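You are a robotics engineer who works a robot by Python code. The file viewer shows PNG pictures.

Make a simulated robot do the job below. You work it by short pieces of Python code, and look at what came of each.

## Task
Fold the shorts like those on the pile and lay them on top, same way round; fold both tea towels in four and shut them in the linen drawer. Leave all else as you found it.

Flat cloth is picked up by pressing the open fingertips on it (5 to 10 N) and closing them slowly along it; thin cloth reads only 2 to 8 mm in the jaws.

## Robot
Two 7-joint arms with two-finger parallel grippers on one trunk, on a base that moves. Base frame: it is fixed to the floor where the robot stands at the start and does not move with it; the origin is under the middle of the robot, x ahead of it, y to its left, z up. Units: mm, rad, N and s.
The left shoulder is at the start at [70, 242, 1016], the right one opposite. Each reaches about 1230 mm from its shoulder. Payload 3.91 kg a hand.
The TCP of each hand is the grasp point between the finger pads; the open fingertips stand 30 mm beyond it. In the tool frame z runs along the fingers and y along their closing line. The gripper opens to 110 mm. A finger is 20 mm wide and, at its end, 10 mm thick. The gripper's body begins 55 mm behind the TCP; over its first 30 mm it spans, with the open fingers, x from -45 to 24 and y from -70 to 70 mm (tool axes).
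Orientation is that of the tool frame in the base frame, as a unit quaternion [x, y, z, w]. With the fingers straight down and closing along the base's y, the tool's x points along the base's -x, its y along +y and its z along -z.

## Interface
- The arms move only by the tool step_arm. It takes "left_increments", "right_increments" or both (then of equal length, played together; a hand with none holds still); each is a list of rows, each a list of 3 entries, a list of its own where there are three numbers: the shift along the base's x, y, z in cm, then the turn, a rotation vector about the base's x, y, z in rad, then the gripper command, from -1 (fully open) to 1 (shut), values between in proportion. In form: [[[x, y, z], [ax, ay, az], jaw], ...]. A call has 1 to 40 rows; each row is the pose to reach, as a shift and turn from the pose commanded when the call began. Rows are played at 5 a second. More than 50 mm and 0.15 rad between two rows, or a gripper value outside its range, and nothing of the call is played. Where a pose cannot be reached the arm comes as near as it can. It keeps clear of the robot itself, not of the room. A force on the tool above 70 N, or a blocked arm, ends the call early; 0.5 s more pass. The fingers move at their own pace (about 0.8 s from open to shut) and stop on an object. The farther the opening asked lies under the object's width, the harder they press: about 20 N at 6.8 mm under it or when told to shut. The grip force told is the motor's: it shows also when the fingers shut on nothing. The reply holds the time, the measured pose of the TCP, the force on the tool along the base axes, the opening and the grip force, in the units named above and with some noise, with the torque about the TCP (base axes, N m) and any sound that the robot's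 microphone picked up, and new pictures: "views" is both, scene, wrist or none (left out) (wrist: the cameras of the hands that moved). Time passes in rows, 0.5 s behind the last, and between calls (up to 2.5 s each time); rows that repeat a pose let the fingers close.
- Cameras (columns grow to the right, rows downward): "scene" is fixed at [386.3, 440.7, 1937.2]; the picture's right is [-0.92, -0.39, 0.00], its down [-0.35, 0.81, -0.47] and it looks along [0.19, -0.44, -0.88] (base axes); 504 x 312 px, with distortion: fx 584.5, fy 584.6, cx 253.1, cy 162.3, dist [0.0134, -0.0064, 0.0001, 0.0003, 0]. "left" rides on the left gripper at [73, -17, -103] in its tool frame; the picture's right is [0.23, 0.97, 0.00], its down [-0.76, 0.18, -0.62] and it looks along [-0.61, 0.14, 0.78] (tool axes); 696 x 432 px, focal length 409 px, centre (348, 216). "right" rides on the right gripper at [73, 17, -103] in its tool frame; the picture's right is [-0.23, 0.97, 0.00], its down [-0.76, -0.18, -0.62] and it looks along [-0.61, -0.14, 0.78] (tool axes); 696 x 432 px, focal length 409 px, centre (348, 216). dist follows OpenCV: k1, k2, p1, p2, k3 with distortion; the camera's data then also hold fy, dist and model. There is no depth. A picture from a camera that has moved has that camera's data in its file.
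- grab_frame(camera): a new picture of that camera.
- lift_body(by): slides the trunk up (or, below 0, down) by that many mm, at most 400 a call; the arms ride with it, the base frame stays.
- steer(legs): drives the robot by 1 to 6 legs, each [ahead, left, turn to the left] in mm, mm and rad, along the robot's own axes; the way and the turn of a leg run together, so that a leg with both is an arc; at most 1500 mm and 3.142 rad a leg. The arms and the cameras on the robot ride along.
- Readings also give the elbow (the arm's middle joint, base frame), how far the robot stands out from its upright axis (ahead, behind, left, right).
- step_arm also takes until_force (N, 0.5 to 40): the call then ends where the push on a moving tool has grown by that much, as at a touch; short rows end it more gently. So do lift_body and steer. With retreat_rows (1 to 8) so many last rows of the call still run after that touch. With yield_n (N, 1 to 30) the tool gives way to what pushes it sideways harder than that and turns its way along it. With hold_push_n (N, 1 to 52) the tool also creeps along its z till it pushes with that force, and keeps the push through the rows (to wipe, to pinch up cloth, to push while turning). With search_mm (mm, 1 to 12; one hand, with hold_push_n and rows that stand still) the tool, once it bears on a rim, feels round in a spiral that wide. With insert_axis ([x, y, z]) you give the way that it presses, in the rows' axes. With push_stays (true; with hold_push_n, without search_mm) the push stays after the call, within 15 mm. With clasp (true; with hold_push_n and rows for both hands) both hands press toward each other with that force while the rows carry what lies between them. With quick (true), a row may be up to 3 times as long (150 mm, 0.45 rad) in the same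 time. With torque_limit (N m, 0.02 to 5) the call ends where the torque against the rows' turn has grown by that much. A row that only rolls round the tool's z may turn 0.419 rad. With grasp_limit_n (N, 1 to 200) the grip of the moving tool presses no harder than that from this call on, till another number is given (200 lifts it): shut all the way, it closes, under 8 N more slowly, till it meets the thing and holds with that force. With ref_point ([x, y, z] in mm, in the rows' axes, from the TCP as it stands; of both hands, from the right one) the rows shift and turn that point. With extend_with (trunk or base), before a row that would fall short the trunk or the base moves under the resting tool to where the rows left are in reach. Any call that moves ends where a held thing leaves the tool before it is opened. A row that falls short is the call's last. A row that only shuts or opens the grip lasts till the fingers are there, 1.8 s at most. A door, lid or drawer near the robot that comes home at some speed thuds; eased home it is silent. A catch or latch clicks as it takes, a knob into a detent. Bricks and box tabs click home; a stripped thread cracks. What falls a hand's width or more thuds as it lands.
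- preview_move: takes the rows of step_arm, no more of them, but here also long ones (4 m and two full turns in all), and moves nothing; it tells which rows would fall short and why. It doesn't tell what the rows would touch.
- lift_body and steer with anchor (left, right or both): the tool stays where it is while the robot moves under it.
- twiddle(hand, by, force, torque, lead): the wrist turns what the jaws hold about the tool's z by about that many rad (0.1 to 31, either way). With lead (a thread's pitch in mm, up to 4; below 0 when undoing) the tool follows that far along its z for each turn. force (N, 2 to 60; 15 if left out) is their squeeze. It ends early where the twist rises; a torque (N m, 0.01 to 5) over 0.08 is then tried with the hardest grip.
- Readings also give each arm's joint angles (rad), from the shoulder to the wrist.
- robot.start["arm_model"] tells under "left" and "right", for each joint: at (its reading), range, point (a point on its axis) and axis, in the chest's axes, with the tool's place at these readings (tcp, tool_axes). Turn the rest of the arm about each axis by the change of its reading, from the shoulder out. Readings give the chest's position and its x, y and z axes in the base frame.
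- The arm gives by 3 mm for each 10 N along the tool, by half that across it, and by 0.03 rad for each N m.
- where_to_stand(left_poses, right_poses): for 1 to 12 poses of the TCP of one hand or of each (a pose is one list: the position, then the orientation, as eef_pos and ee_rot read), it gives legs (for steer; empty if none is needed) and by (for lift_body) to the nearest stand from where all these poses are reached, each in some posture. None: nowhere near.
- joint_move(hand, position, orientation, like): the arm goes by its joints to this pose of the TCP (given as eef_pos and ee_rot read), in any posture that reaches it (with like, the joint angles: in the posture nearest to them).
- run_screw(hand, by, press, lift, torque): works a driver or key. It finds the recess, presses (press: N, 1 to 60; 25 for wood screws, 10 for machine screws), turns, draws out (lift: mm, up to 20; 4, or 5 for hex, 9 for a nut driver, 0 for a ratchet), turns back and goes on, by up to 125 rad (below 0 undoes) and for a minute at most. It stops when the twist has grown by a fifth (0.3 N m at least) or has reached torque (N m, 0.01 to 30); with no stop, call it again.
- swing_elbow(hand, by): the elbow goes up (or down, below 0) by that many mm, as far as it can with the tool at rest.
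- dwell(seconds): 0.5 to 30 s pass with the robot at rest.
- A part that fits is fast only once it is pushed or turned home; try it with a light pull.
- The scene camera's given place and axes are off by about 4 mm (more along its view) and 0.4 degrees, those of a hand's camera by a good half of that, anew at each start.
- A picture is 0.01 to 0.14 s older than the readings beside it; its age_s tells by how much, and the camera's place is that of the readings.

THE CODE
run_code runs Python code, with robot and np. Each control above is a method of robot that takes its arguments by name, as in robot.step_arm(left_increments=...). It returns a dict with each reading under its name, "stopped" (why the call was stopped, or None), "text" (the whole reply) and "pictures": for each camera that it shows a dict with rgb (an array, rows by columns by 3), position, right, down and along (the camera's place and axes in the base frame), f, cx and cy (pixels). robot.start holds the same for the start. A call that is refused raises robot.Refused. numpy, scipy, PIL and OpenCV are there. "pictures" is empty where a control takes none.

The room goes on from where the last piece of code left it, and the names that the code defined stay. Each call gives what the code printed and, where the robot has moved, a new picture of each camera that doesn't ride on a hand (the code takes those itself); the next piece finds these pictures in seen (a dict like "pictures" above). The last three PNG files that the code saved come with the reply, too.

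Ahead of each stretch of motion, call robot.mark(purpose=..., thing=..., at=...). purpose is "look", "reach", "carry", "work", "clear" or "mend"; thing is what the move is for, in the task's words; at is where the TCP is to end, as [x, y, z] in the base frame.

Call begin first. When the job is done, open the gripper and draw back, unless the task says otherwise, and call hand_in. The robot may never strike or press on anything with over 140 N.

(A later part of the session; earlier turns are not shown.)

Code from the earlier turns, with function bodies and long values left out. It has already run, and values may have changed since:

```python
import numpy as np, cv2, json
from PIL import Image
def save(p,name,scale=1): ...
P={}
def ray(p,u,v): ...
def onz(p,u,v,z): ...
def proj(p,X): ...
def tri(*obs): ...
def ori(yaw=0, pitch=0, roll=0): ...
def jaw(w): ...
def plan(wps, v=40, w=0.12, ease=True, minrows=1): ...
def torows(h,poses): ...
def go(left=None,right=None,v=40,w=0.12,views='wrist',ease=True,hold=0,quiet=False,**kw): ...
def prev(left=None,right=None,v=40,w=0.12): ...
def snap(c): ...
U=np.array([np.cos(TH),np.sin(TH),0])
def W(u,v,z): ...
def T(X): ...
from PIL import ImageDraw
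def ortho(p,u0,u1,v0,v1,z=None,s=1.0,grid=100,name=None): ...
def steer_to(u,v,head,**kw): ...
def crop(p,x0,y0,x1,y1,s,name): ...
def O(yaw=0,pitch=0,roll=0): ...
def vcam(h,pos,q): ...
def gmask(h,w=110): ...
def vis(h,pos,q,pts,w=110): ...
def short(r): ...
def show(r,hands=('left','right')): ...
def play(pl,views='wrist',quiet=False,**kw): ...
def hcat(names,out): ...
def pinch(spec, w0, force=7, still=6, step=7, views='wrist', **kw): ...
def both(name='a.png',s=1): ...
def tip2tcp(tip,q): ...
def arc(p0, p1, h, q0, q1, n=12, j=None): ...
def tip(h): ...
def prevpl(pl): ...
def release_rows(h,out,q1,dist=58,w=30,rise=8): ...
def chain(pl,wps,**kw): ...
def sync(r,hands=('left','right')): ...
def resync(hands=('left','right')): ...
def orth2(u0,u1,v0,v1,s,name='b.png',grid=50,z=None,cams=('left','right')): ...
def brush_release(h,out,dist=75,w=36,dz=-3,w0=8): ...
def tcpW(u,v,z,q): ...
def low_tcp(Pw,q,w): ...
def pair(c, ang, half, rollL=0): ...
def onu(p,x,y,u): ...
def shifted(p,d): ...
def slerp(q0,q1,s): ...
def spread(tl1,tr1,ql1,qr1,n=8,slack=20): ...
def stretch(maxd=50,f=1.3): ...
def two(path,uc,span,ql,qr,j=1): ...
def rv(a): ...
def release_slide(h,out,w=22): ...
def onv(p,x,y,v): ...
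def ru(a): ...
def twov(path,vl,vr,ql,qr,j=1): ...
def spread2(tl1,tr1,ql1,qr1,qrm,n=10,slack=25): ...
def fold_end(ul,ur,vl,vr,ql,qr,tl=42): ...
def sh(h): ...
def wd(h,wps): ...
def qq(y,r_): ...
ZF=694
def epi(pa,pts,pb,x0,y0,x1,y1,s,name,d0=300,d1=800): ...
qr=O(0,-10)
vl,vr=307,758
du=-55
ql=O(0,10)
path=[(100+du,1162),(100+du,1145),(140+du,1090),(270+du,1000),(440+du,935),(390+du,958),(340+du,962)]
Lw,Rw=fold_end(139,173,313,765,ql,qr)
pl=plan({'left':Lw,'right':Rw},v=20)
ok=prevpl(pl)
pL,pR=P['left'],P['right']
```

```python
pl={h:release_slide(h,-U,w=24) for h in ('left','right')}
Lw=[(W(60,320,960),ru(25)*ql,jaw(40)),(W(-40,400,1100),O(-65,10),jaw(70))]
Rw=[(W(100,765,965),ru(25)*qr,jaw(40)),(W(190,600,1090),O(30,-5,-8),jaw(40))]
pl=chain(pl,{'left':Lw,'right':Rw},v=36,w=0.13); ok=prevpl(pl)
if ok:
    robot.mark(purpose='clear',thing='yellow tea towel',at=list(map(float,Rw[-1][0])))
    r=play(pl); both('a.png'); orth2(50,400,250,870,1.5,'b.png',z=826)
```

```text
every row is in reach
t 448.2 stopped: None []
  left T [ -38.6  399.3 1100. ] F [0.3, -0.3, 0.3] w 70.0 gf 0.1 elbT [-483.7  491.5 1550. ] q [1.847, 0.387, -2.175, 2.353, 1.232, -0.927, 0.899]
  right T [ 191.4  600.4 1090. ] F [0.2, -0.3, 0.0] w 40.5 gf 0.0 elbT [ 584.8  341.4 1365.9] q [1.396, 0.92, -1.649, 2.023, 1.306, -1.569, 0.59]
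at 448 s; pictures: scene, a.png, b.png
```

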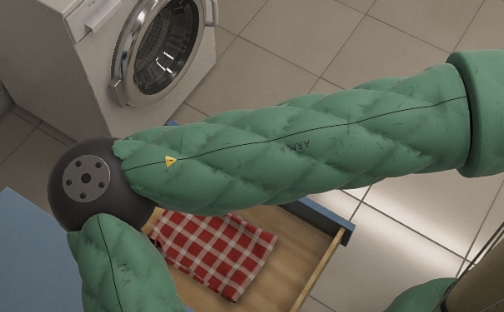

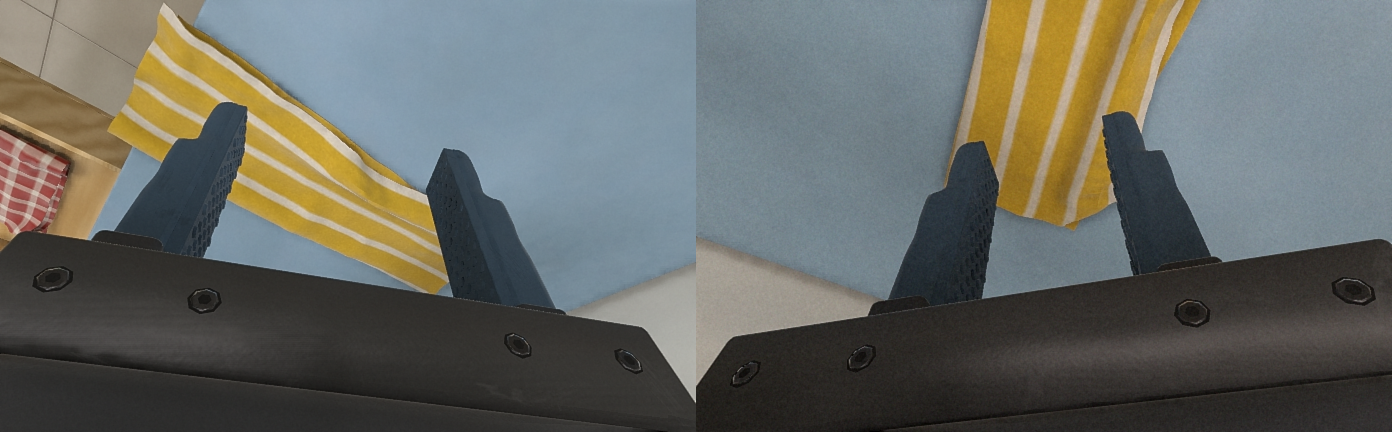

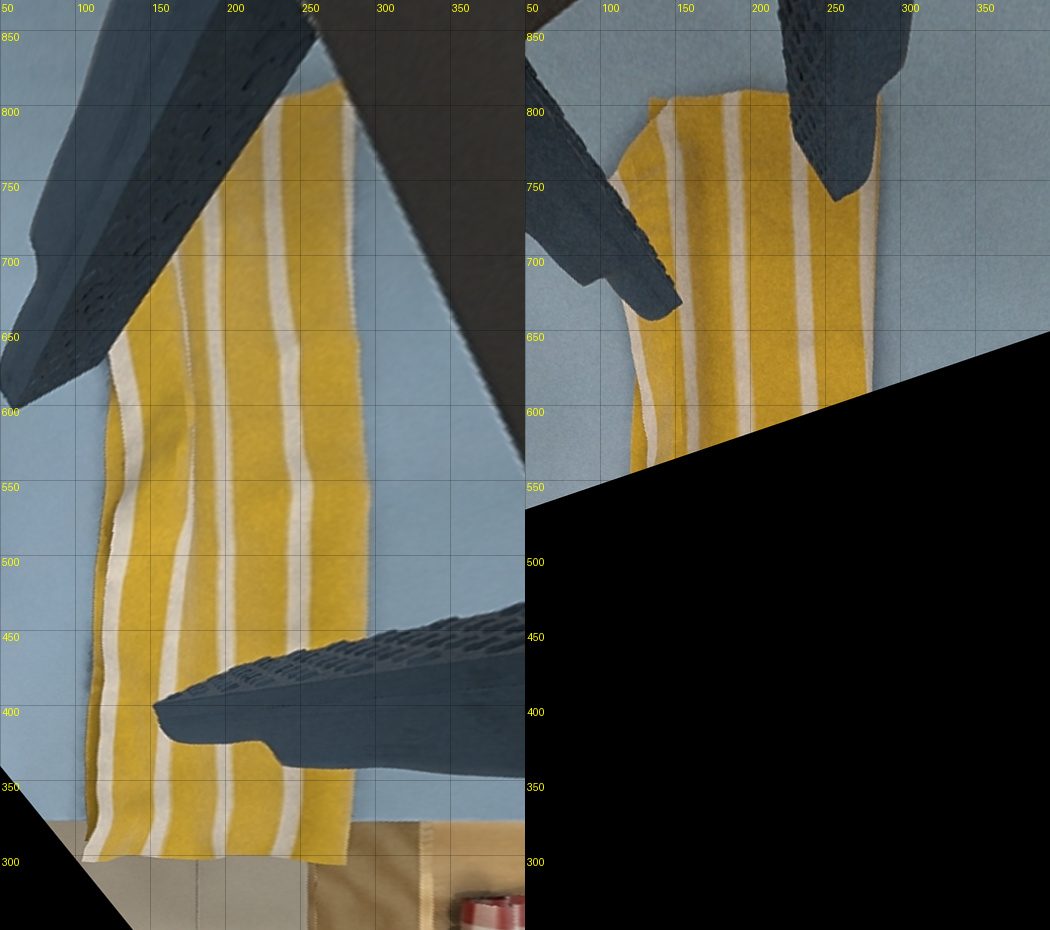

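```python
uc=195; qe=O(90,0,-75)
Rw=[(W(uc+20,420,1020),O(80,0,-25),jaw(40)),(tcpW(uc+6,295,890,O(90,0,-50)),O(90,0,-50),jaw(40)),(tcpW(uc,268,824,qe),qe,jaw(40))]
pl=plan({'right':Rw},v=34,w=0.13)
pl2=chain(pl,{'right':[(tcpW(uc,321,823,qe),qe,jaw(40))]},v=20)
ok=prevpl(pl2)
if ok:
    robot.mark(purpose='reach',thing='yellow tea towel near end',at=list(map(float,tcpW(uc,321,823,qe))))
    r=play(pl); snap('left'); both('a.png'); resync(('right',))
```

```text
every row is in reach
t 452.3 stopped: None []
  right T [196.4 238.8 832.1] F [-0.4, 0.5, 0.9] w 40.5 gf 0.2 elbT [ 613.5  138.3 1145. ] q [0.536, 0.997, -2.08, 2.175, -1.138, -1.637, 0.513]
resync right [ 1.3 -0.4  0.3] 0.006
at 452 s; pictures: scene, a.png
```

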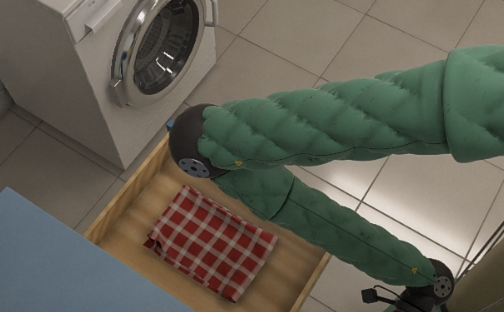

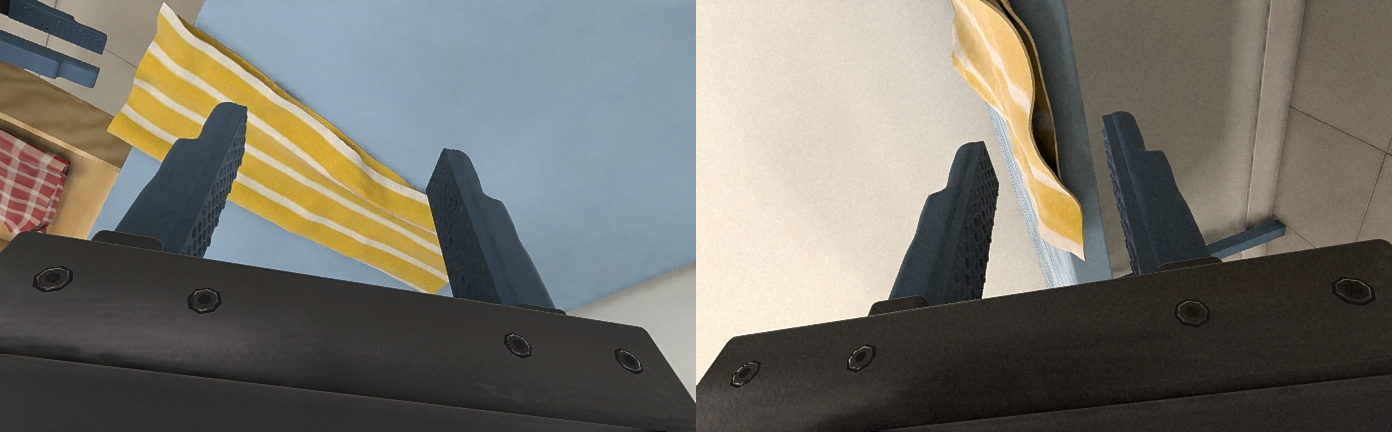

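```python
pL,pR=P['left'],P['right']
crop(pR,260,0,440,290,3.3,'a.png')
I=Image.open('a.png').convert('RGB'); d=ImageDraw.Draw(I)
for v_,c in [(300,'red'),(325,'blue')]:
    for z_ in (821,):
        L=[np.ravel(proj(pR,W(u_,v_,z_))) for u_ in range(100,300,10)]
        d.line([((a[0]-260+.5)*3.3,(a[1]+.5)*3.3) for a in L],fill=c,width=1)
        a=np.ravel(proj(pR,W(195,v_,z_))); x,y=(a[0]-260+.5)*3.3,(a[1]+.5)*3.3; d.ellipse([x-4,y-4,x+4,y+4],outline=c)
I.save('a.png')
crop(pL,80,0,240,160,5,'b.png')
for nm,(x,y) in {'up':(338,140),'lo':(358,140)}.items(): print(nm,T(onu(pR,x,y,195)))
```

```text
up [144.9 309.9 825. ]
lo [145.8 304.6 818.1]
at 452 s; pictures: a.png, b.png
```

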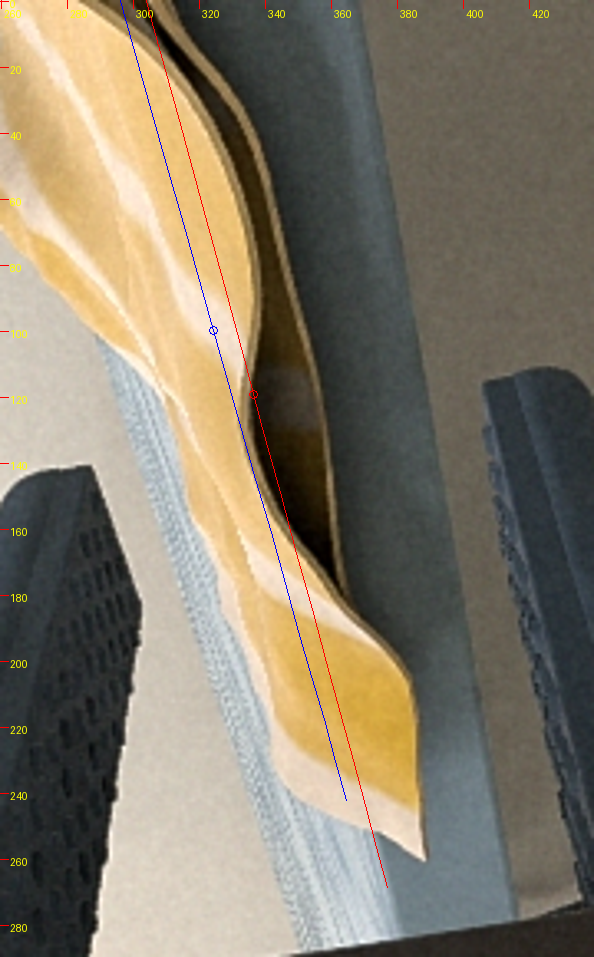

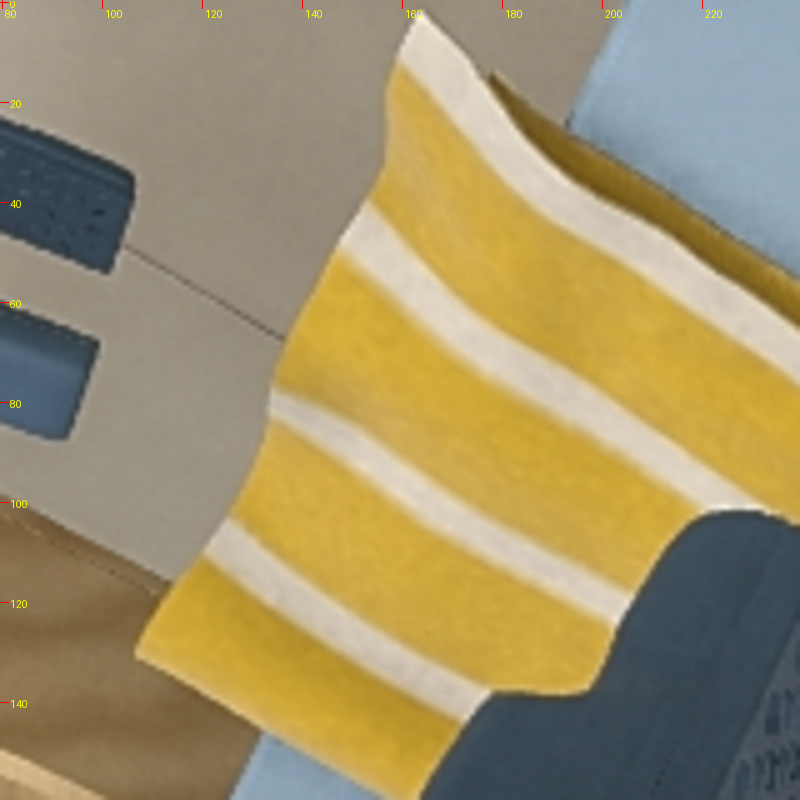

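```python
X,e=tri((pL,134,80.5),(pR,332,112)); print(T(X),e)
X,e=tri((pL,123,107),(pR,367,188)); print(T(X),e)
X,e=tri((pL,107,130),(pR,387,260)); print(T(X),e)
for u_ in (185,190,195,200): print(u_,onu(pR,355,124,u_))
```

```text
[199.8 298.5 822.5] [0.497587779863795, 0.4975877798638591]
[193.7 287.2 835.7] [28.919750057669507, 28.91975005766951]
[197.1 268.4 850.8] [50.36336282128492, 50.363362821285016]
185 [185.  310.2 811.9]
190 [190.  299.9 813.6]
195 [195.  289.6 815.4]
200 [200.  279.3 817.2]
at 452 s; pictures: none, as the robot has not moved
```

```python
qe=O(90,0,-75)
pl=plan({'right':[(tcpW(195,321.5,822.5,qe),qe,jaw(40))]},v=18)
pl['right']+=[(pl['right'][-1][0],qe,j) for j in (jaw(26),jaw(13),1,1,1)]
r=play(pl); snap('left'); both('a.png'); crop(P['right'],240,0,460,290,3.3,'b.png')
```

```text
t 455.6 stopped: None []
  right T [194.5 292.5 831.2] F [-0.7, 1.0, 3.2] w 2.7 gf 20.4 elbT [ 610.4  156.1 1152. ] q [0.588, 0.99, -2.033, 2.152, -1.063, -1.58, 0.515]
   left_mean force : [-0.18, -0.14, 0.22]
   right_mean force : [-0.73, 0.69, 1.69]
at 456 s; pictures: scene, a.png, b.png
```

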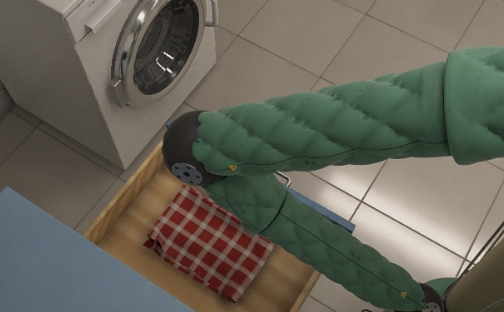

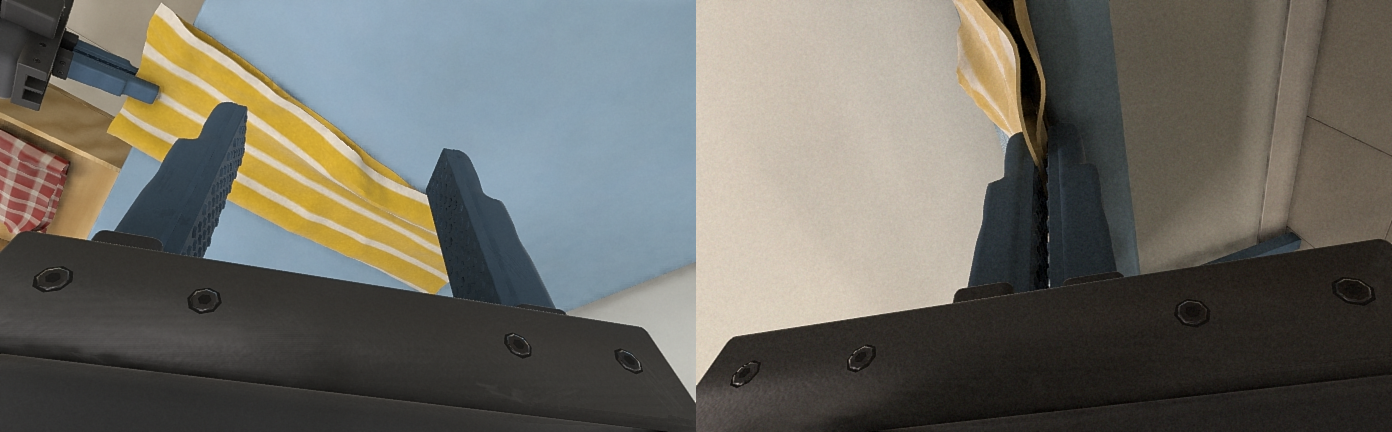

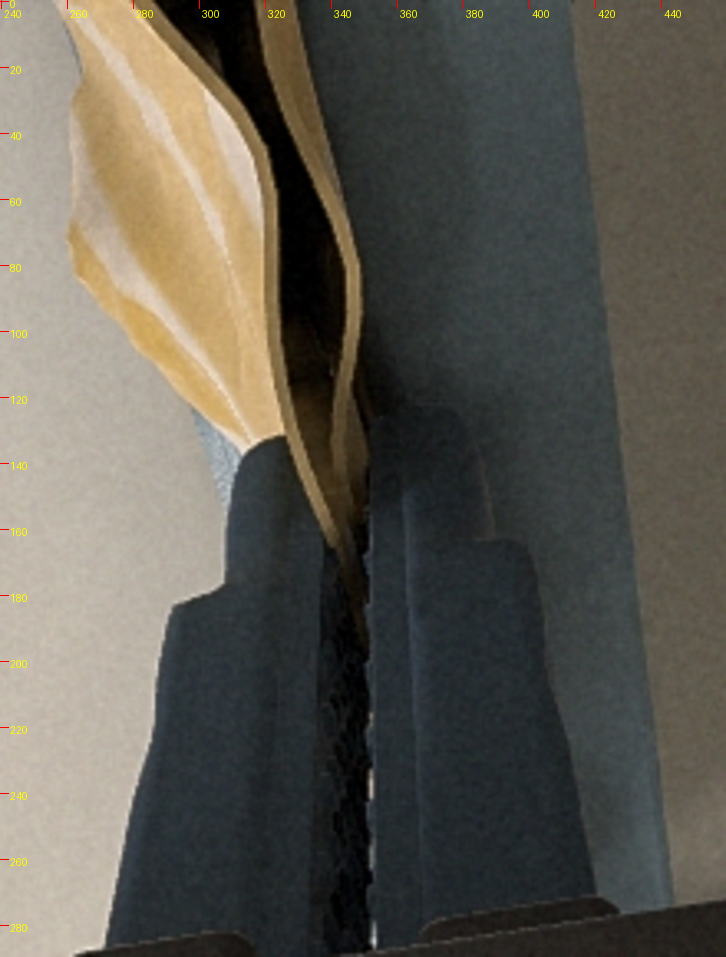

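```python
Rw=[(tcpW(195,320,840,O(90,0,-73)),O(90,0,-73),1)]+[(tcpW(195,v_,z_,O(90,0,ro)),O(90,0,ro),1) for v_,z_,ro in [(335,875,-62),(420,980,-38),(540,1140,-15),(630,1340,0)]]
pl=plan({'right':Rw},v=30,w=0.11); ok=prevpl(pl)
if ok:
    robot.mark(purpose='carry',thing='yellow tea towel',at=list(map(float,tcpW(772,165,1225,O(0)))))
    r=play(pl); snap('left'); both('a.png')
```

```text
every row is in reach
t 461.3 stopped: None []
  right T [ 194.1  630.7 1368.9] F [0.2, -0.1, -0.6] w 2.7 gf 20.6 elbT [ 595.4  333.1 1478. ] q [1.695, 0.948, -1.459, 1.969, 1.709, -1.73, -0.539]
at 462 s; pictures: scene, a.png
```

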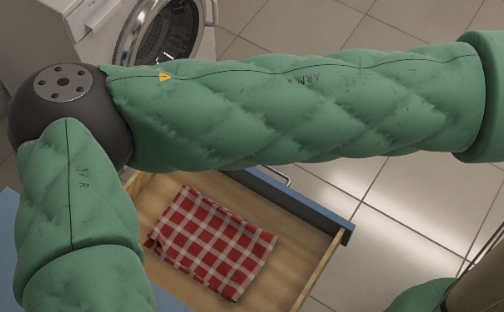

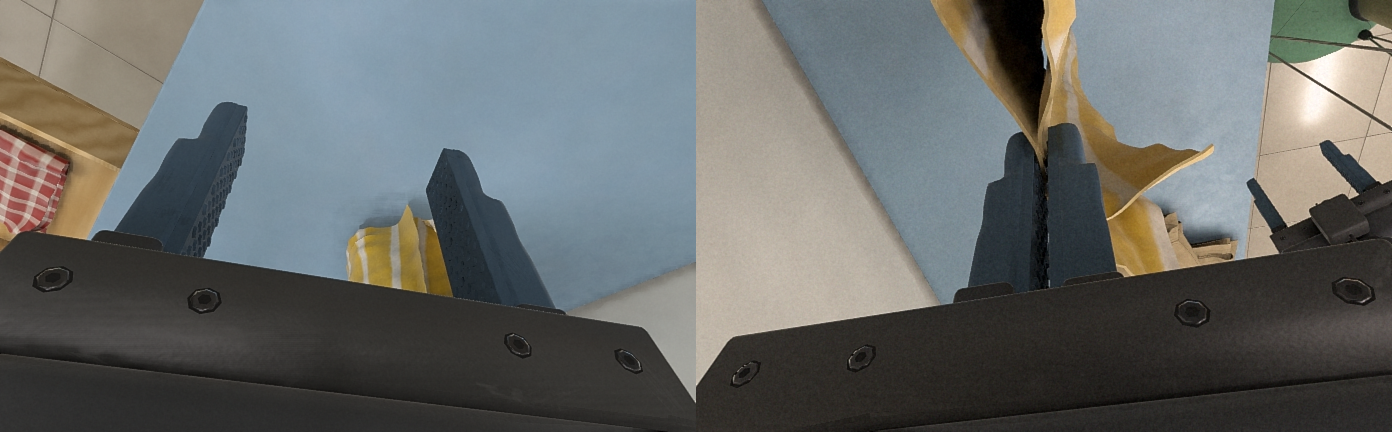

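```python
snap('left'); snap('right')
crop(P['left'],320,170,480,310,6,'a.png'); crop(P['right'],220,0,560,290,3,'b.png'); crop(snap('scene'),100,150,320,312,5,'c.png')
```

```text
at 463 s; pictures: a.png, b.png, c.png
```

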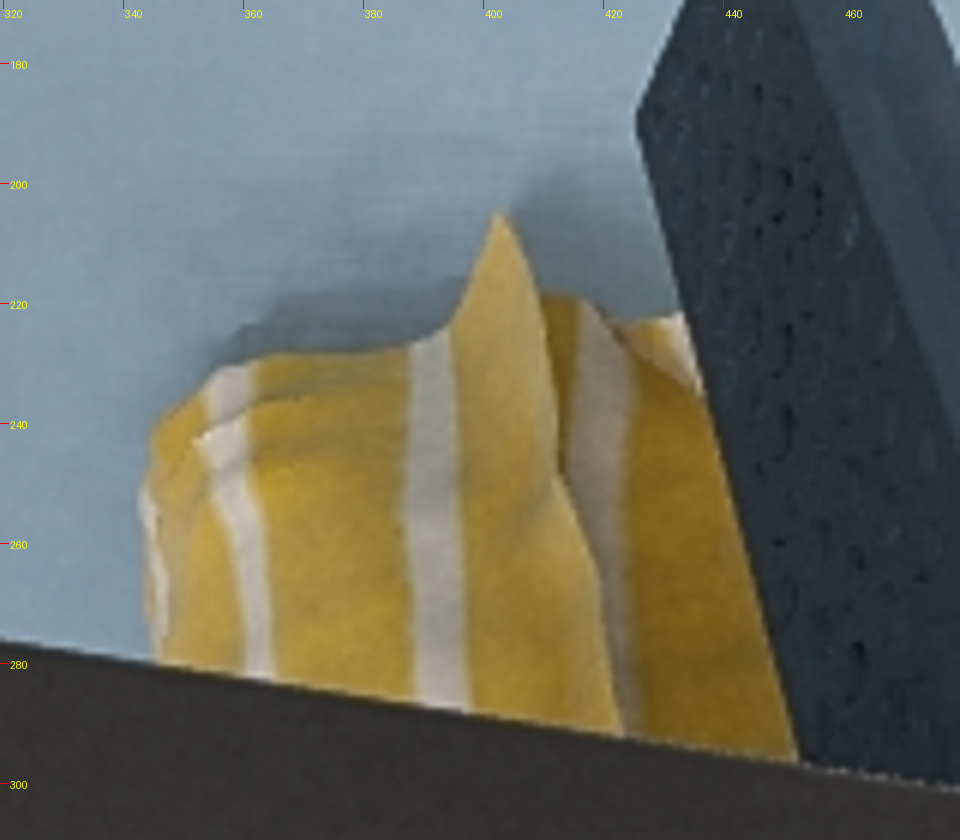

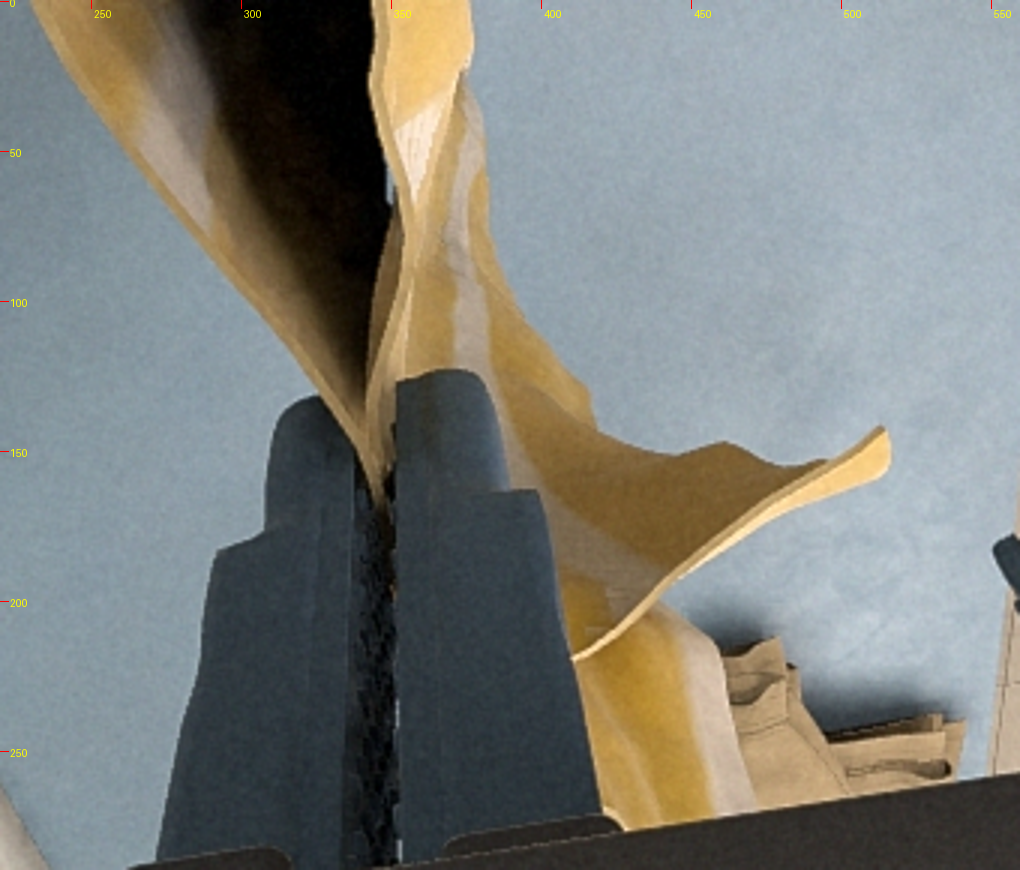

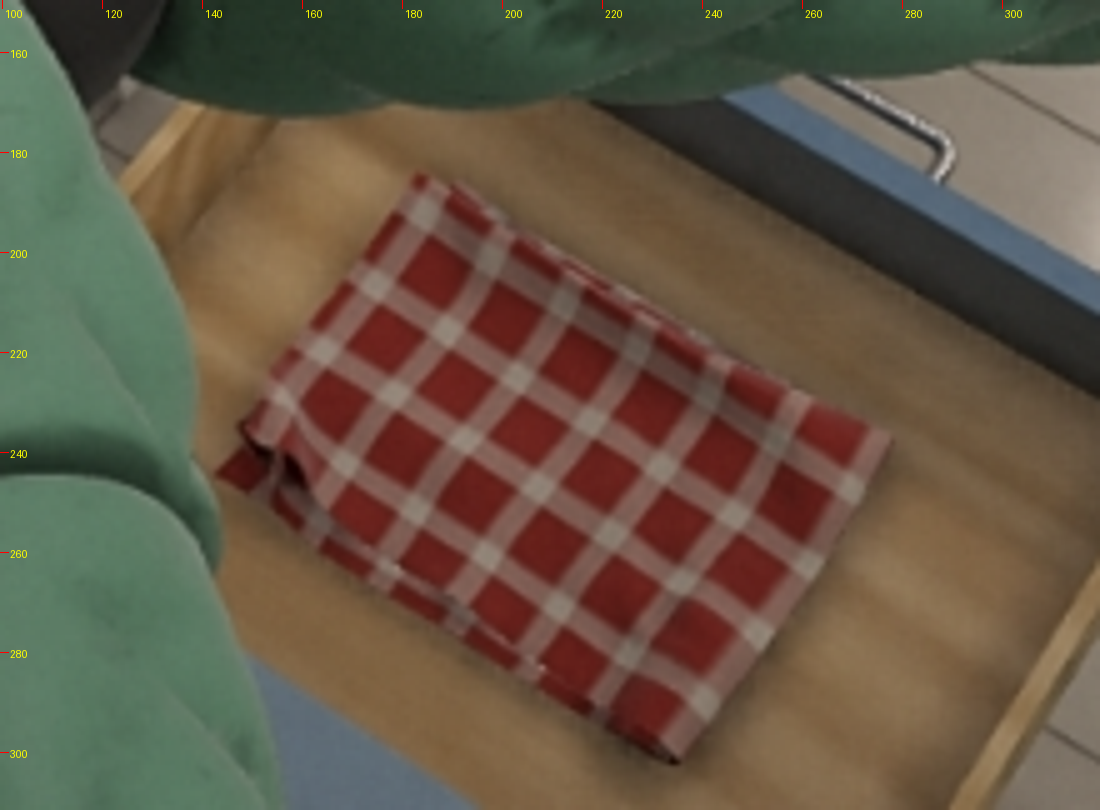

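```python
Rw=[(tcpW(520,470,1360,O(55)),O(55),1),(tcpW(715,205,1350,O(8)),O(8),1),(tcpW(758,165,1305,O(0)),O(0),1),(tcpW(764,165,1225,O(0)),O(0),1)]
pl=plan({'right':Rw},v=30,w=0.11); ok=prevpl(pl)
if ok:
    robot.mark(purpose='carry',thing='yellow tea towel',at=list(map(float,Rw[-1][0])))
    r=play(pl); snap('left'); both('a.png'); crop(snap('scene'),60,80,380,312,4,'c.png')
```

```text
every row is in reach
t 470.3 stopped: None []
  right T [ 764.2  165.2 1254.8] F [0.2, -0.3, 0.0] w 2.7 gf 20.0 elbT [ 617.7 -319.5 1485. ] q [1.408, 2.258, -1.478, 2.047, 1.642, -1.491, -0.211]
at 471 s; pictures: scene, a.png, c.png
```

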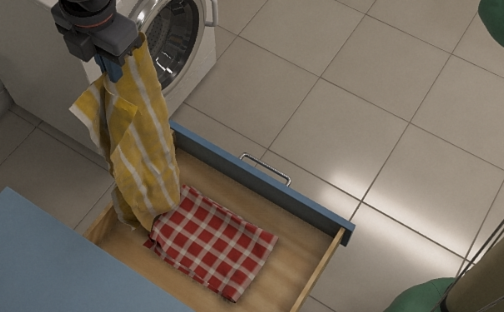

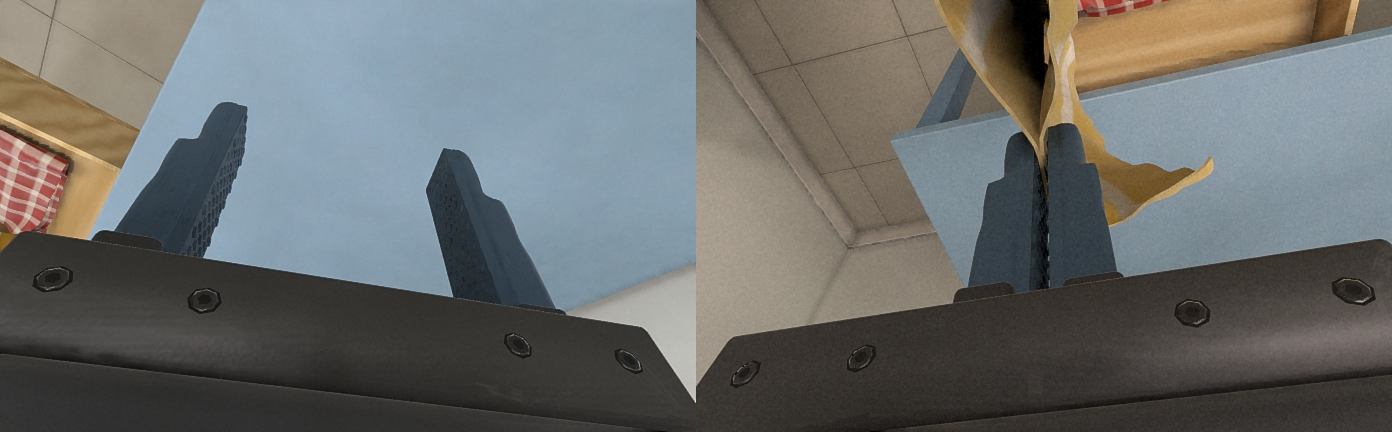

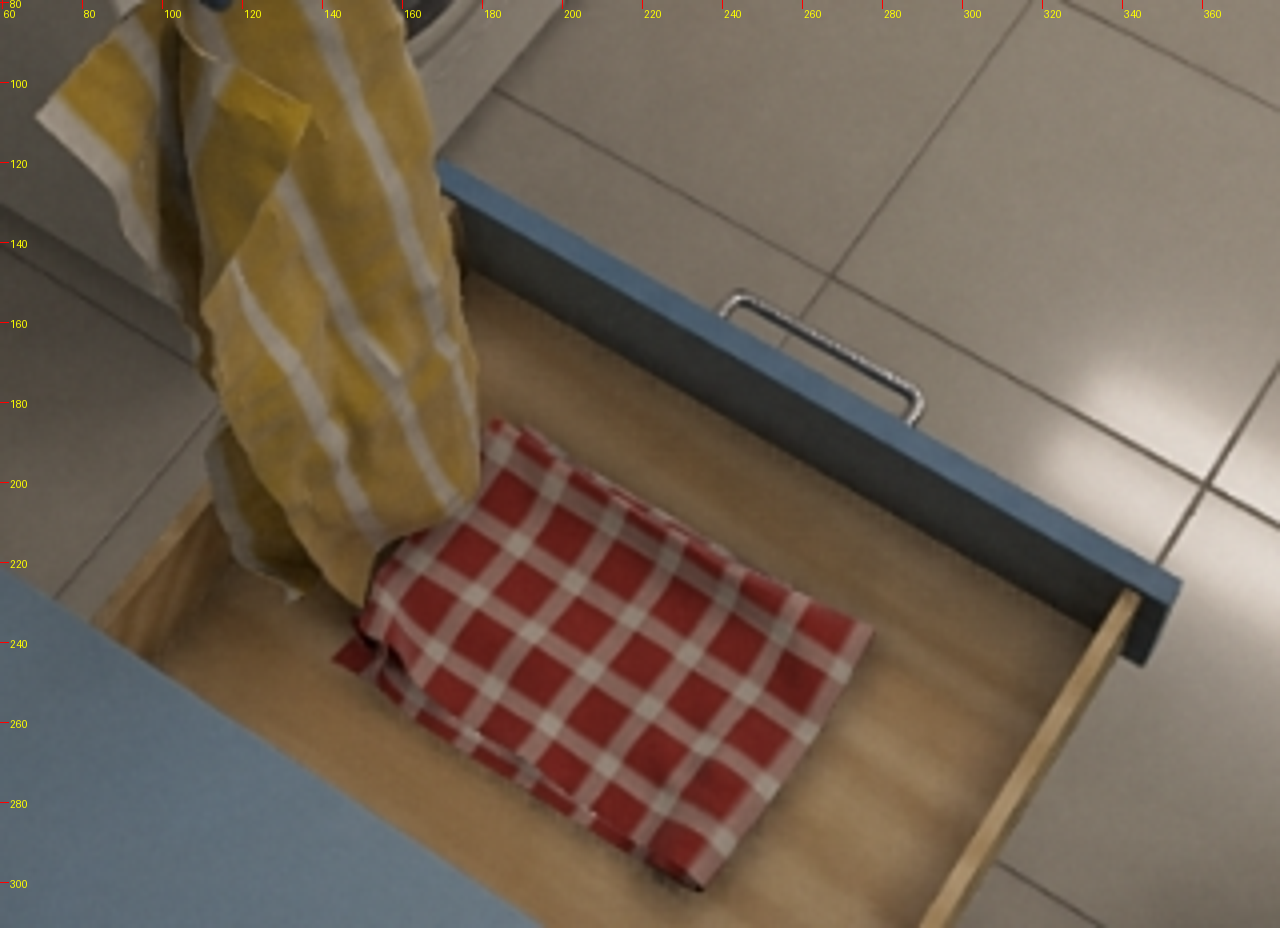

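```python
ps=P['scene']
for nm,(x,y) in {'inner':(149.5,230),'outer':(131,229.5),'outer2':(120,222),'fold':(178,201),'mid':(160,213)}.items(): print(nm,T(onz(ps,x,y,738)))
for nm,(x,y) in {'redA':(183,184),'redB':(143,244),'redB2':(149,235),'redC':(234,302),'redD':(278,237)}.items(): print(nm,T(onz(ps,x,y,705)))
```

```text
inner [756.3 220.8 738. ]
outer [791.2 241.8 738. ]
outer2 [822.6 241.  738. ]
fold [745.2 130.7 738. ]
mid [761.5 176.  738. ]
redA [773.3  78.8 705. ]
redB [760.5 247.4 705. ]
redB2 [762.3 223.3 705. ]
redC [518.1 245.8 705. ]
redD [516.5  70.6 705. ]
at 471 s; pictures: none, as the robot has not moved
```

```python
path=[(752,507),(692,487),(624,455),(552,411),(495,363),(448,287),(438,245)]
Rw=[(tcpW(u_,165,ZF+h_,O(0)),O(0),1) for u_,h_ in path]
pl=plan({'right':Rw},v=24); ok=prevpl(pl)
if ok:
    robot.mark(purpose='work',thing='yellow tea towel',at=list(map(float,Rw[-1][0])))
    r=play(pl); snap('left'); both('a.png'); snap('scene'); orth2(380,880,-30,340,1.5,'b.png',z=712,cams=('scene','right'))
```

```text
right hand would fall short: row 16, 17, 18 (row 16: joint 4 at its end (1 is at the shoulder); short by 23.0 mm and 0.0 rad; another posture of the arm reaches the last pose; with extend_with the robot looks for a place from which the rows are in reach)
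at 471 s; pictures: scene
```

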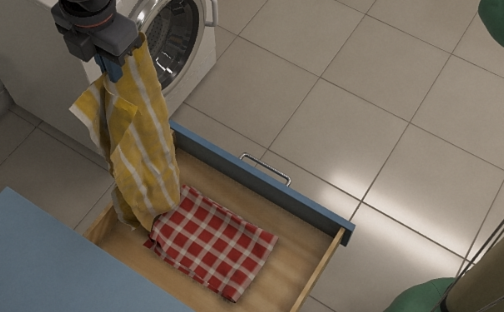

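```python
path=[(752,507,0),(692,487,-2),(624,455,-6),(552,411,-11),(495,363,-14),(448,287,-14),(438,245,-12)]
Rw=[(tcpW(u_,165,ZF+h_,ru(a_)*O(0)),ru(a_)*O(0),1) for u_,h_,a_ in path]
pl=plan({'right':Rw},v=24); ok=prevpl(pl); print(wd('right',Rw))
if ok:
    robot.mark(purpose='work',thing='yellow tea towel',at=list(map(float,Rw[-1][0])))
    r=play(pl); snap('left'); both('a.png'); snap('scene'); orth2(380,880,-30,340,1.5,'b.png',z=712,cams=('scene','right'))
```

```text
every row is in reach
[586, 557, 531, 507, 486, 468, 453, 440, 433, 431, 434, 444]
t 476.1 stopped: None []
  right T [444.  165.6 967.8] F [0.2, 0.5, 0.0] w 2.7 gf 19.9 elbT [ 687. -191. 1447.] q [1.361, 1.965, -2.196, 2.414, 1.161, -0.89, 0.478]
at 476 s; pictures: scene, a.png, b.png
```

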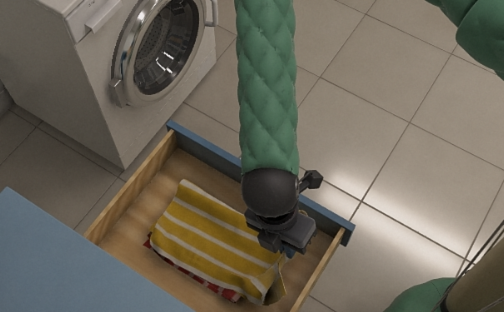

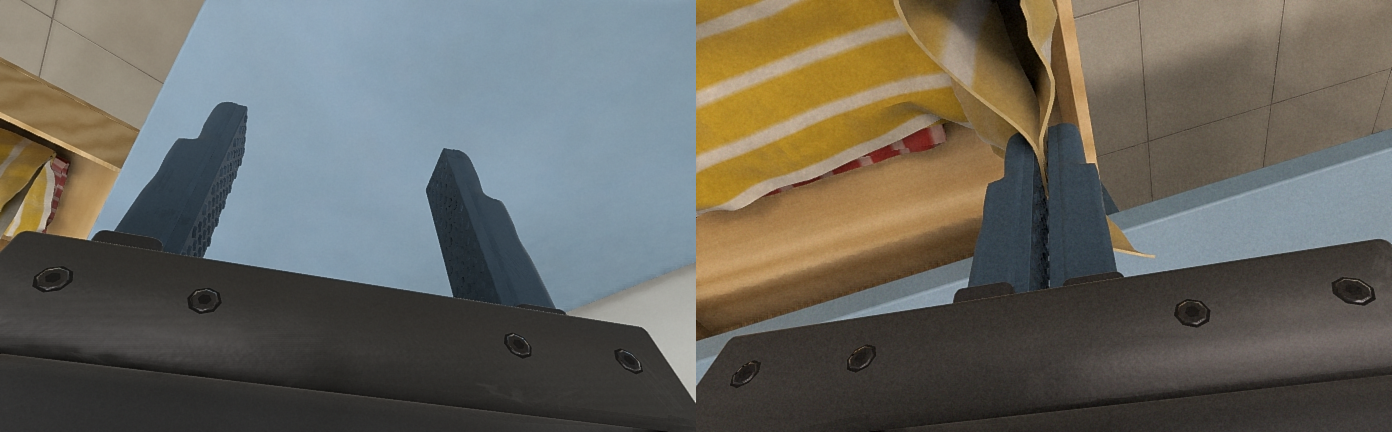

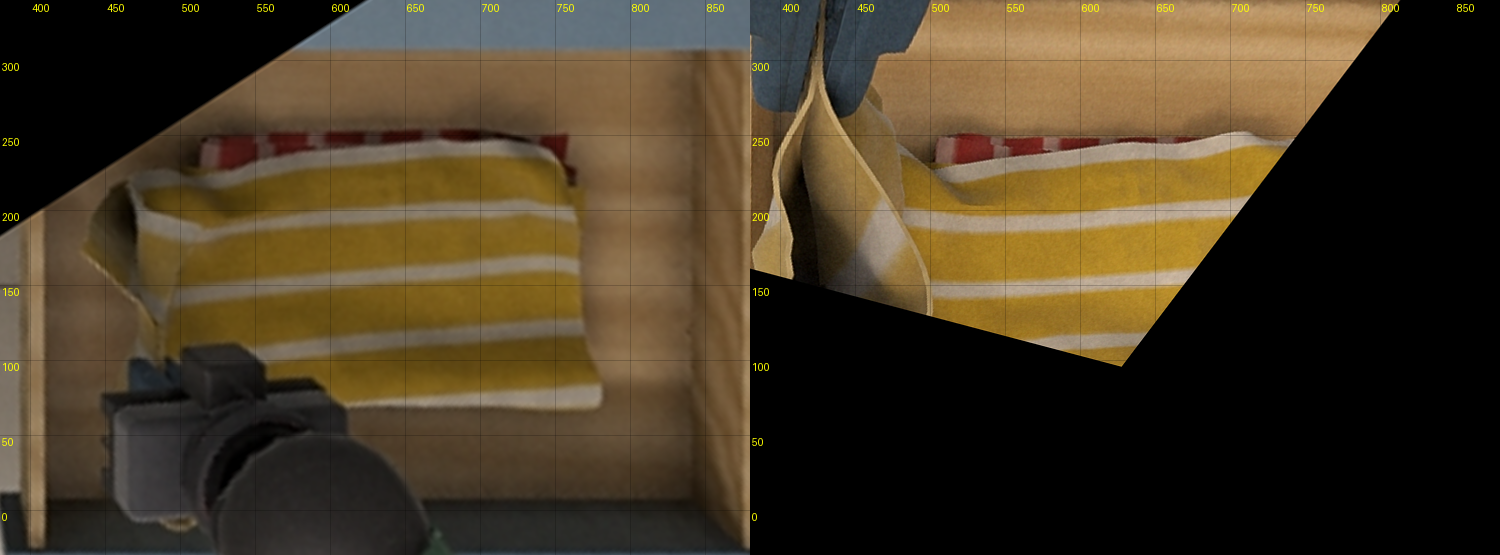

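```python
fr=[snap('scene')['rgb'].astype(float) for _ in range(4)]
ps=dict(P['scene']); ps['rgb']=np.mean(fr,0).astype(np.uint8)
crop(ps,130,165,250,290,8,'a.png'); crop(P['right'],0,100,300,260,4,'b.png')
```

```text
at 476 s; pictures: a.png, b.png
```

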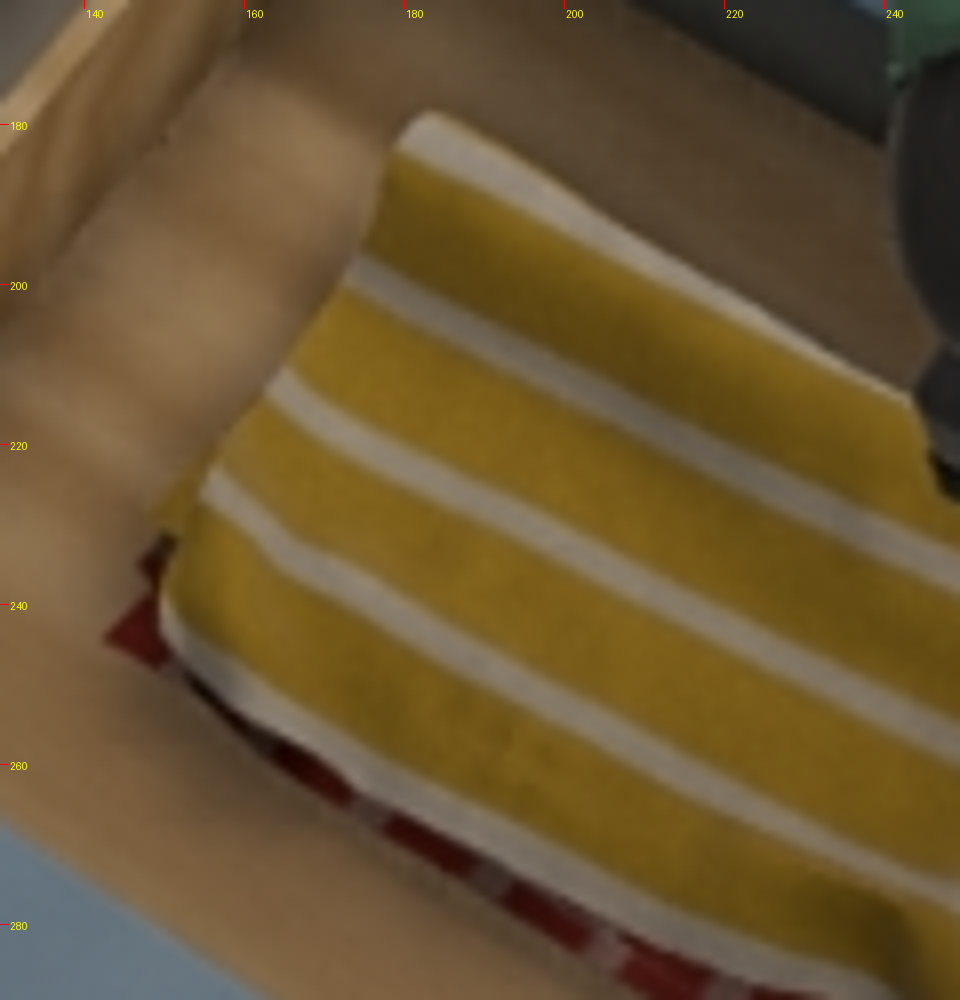

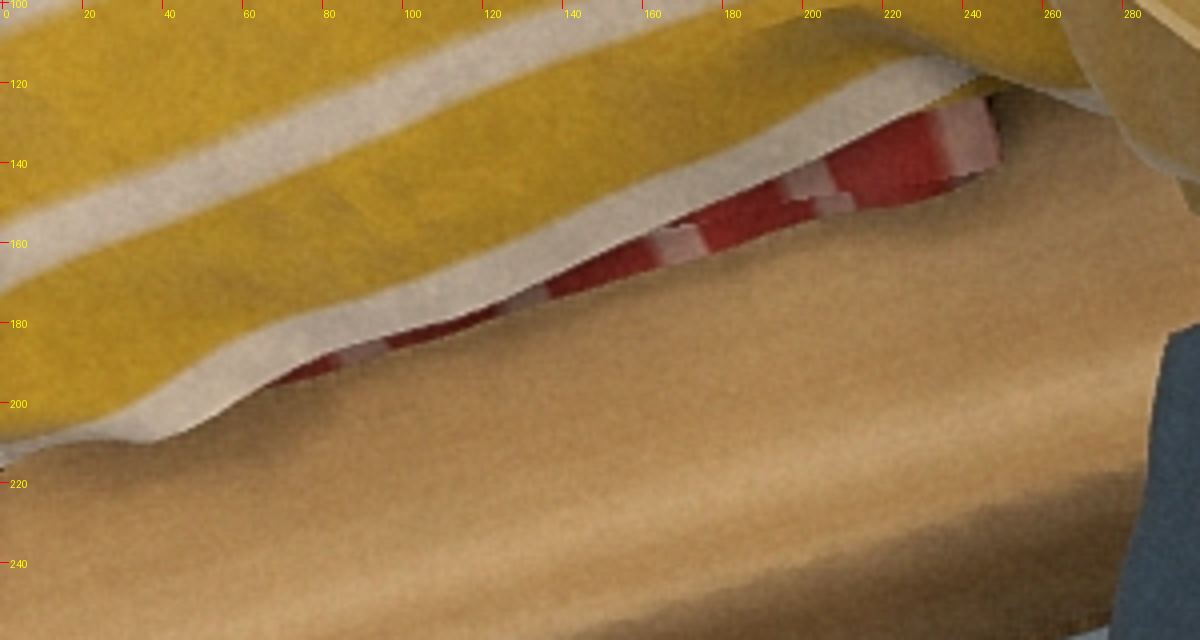

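```python
path=[(520,233,-13),(620,160,-16),(705,80,-20),(739,41,-20)]
Rw=[(tcpW(u_,165,ZF+h_,ru(a_)*O(0)),ru(a_)*O(0),1) for u_,h_,a_ in path]
pl=plan({'right':Rw},v=22); ok=prevpl(pl)
if ok:
    robot.mark(purpose='work',thing='yellow tea towel',at=list(map(float,Rw[-1][0])))
    r=play(pl); snap('left'); both('a.png'); snap('scene'); orth2(380,880,-30,340,1.5,'b.png',z=718,cams=('scene','right'))
```

```text
every row is in reach
t 480.8 stopped: None []
  right T [749.  165.4 762.4] F [-0.2, 0.0, 0.3] w 2.7 gf 19.9 elbT [ 717.8  -15.3 1408. ] q [1.058, 1.609, -2.26, 1.492, 2.445, -0.574, -0.864]
at 481 s; pictures: scene, a.png, b.png
```

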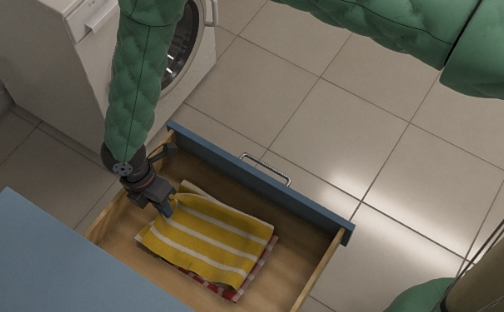

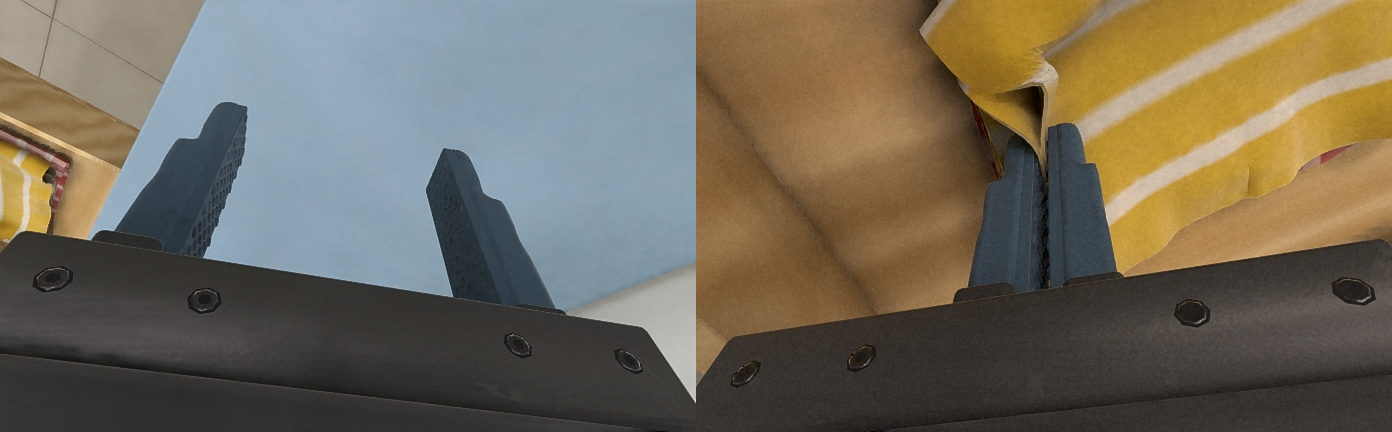

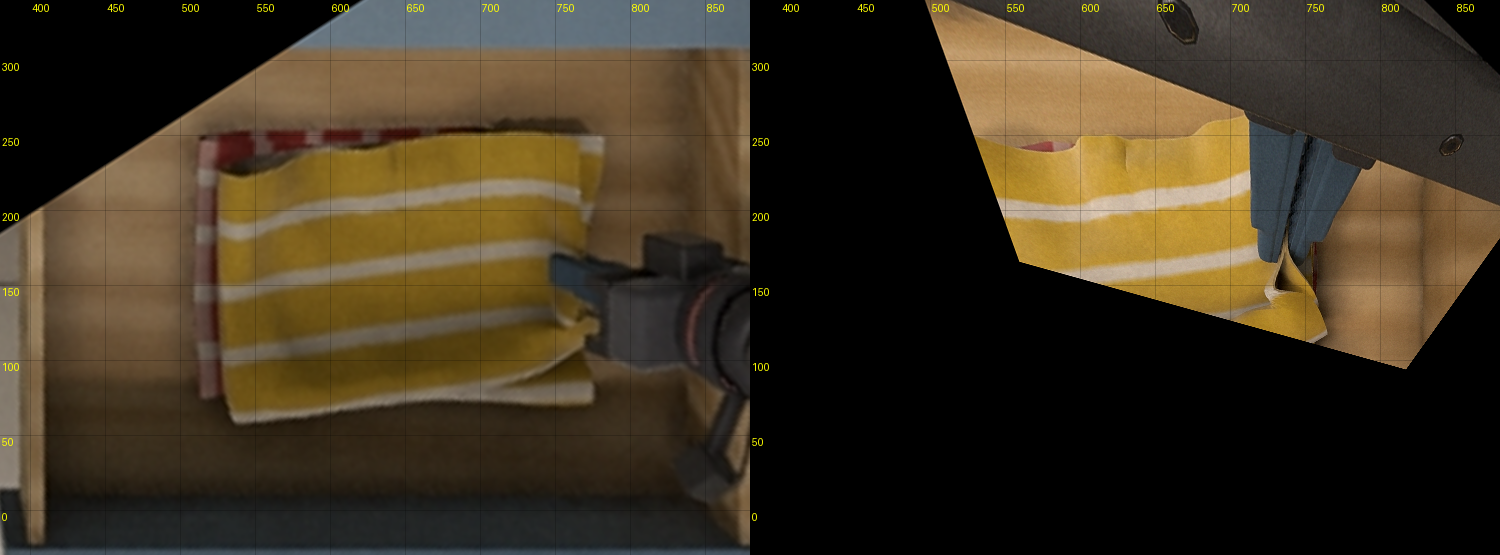

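```python
q=ru(-20)*O(0)
pl={'right':[(tcpW(u_,165,ZF+h_,q),q,jaw(w_)) for u_,h_,w_ in [(740,42,14),(742,44,26),(744,47,40),(746,50,54),(748,54,66),(750,60,72),(753,72,74),(757,92,74)]]}
q2=ru(-8)*O(0,0)
pl=chain(pl,{'right':[(tcpW(760,150,ZF+150,q),q,jaw(74)),(tcpW(700,-10,ZF+230,q2),q2,jaw(60))]},v=34)
ok=prevpl(pl)
if ok:
    robot.mark(purpose='clear',thing='yellow tea towel',at=list(map(float,pl['right'][-1][0])))
    r=play(pl); snap('left'); both('a.png'); snap('scene'); orth2(380,880,-30,340,1.5,'b.png',z=722,cams=('scene','right'))
```

```text
every row is in reach
t 485.1 stopped: None []
  right T [704.4  -9.  953.2] F [0.1, -0.1, 0.3] w 58.8 gf 0.0 elbT [ 653.8 -198.7 1605. ] q [0.766, 2.126, -1.979, 2.014, 1.845, -0.449, -0.478]
at 485 s; pictures: scene, a.png, b.png
```

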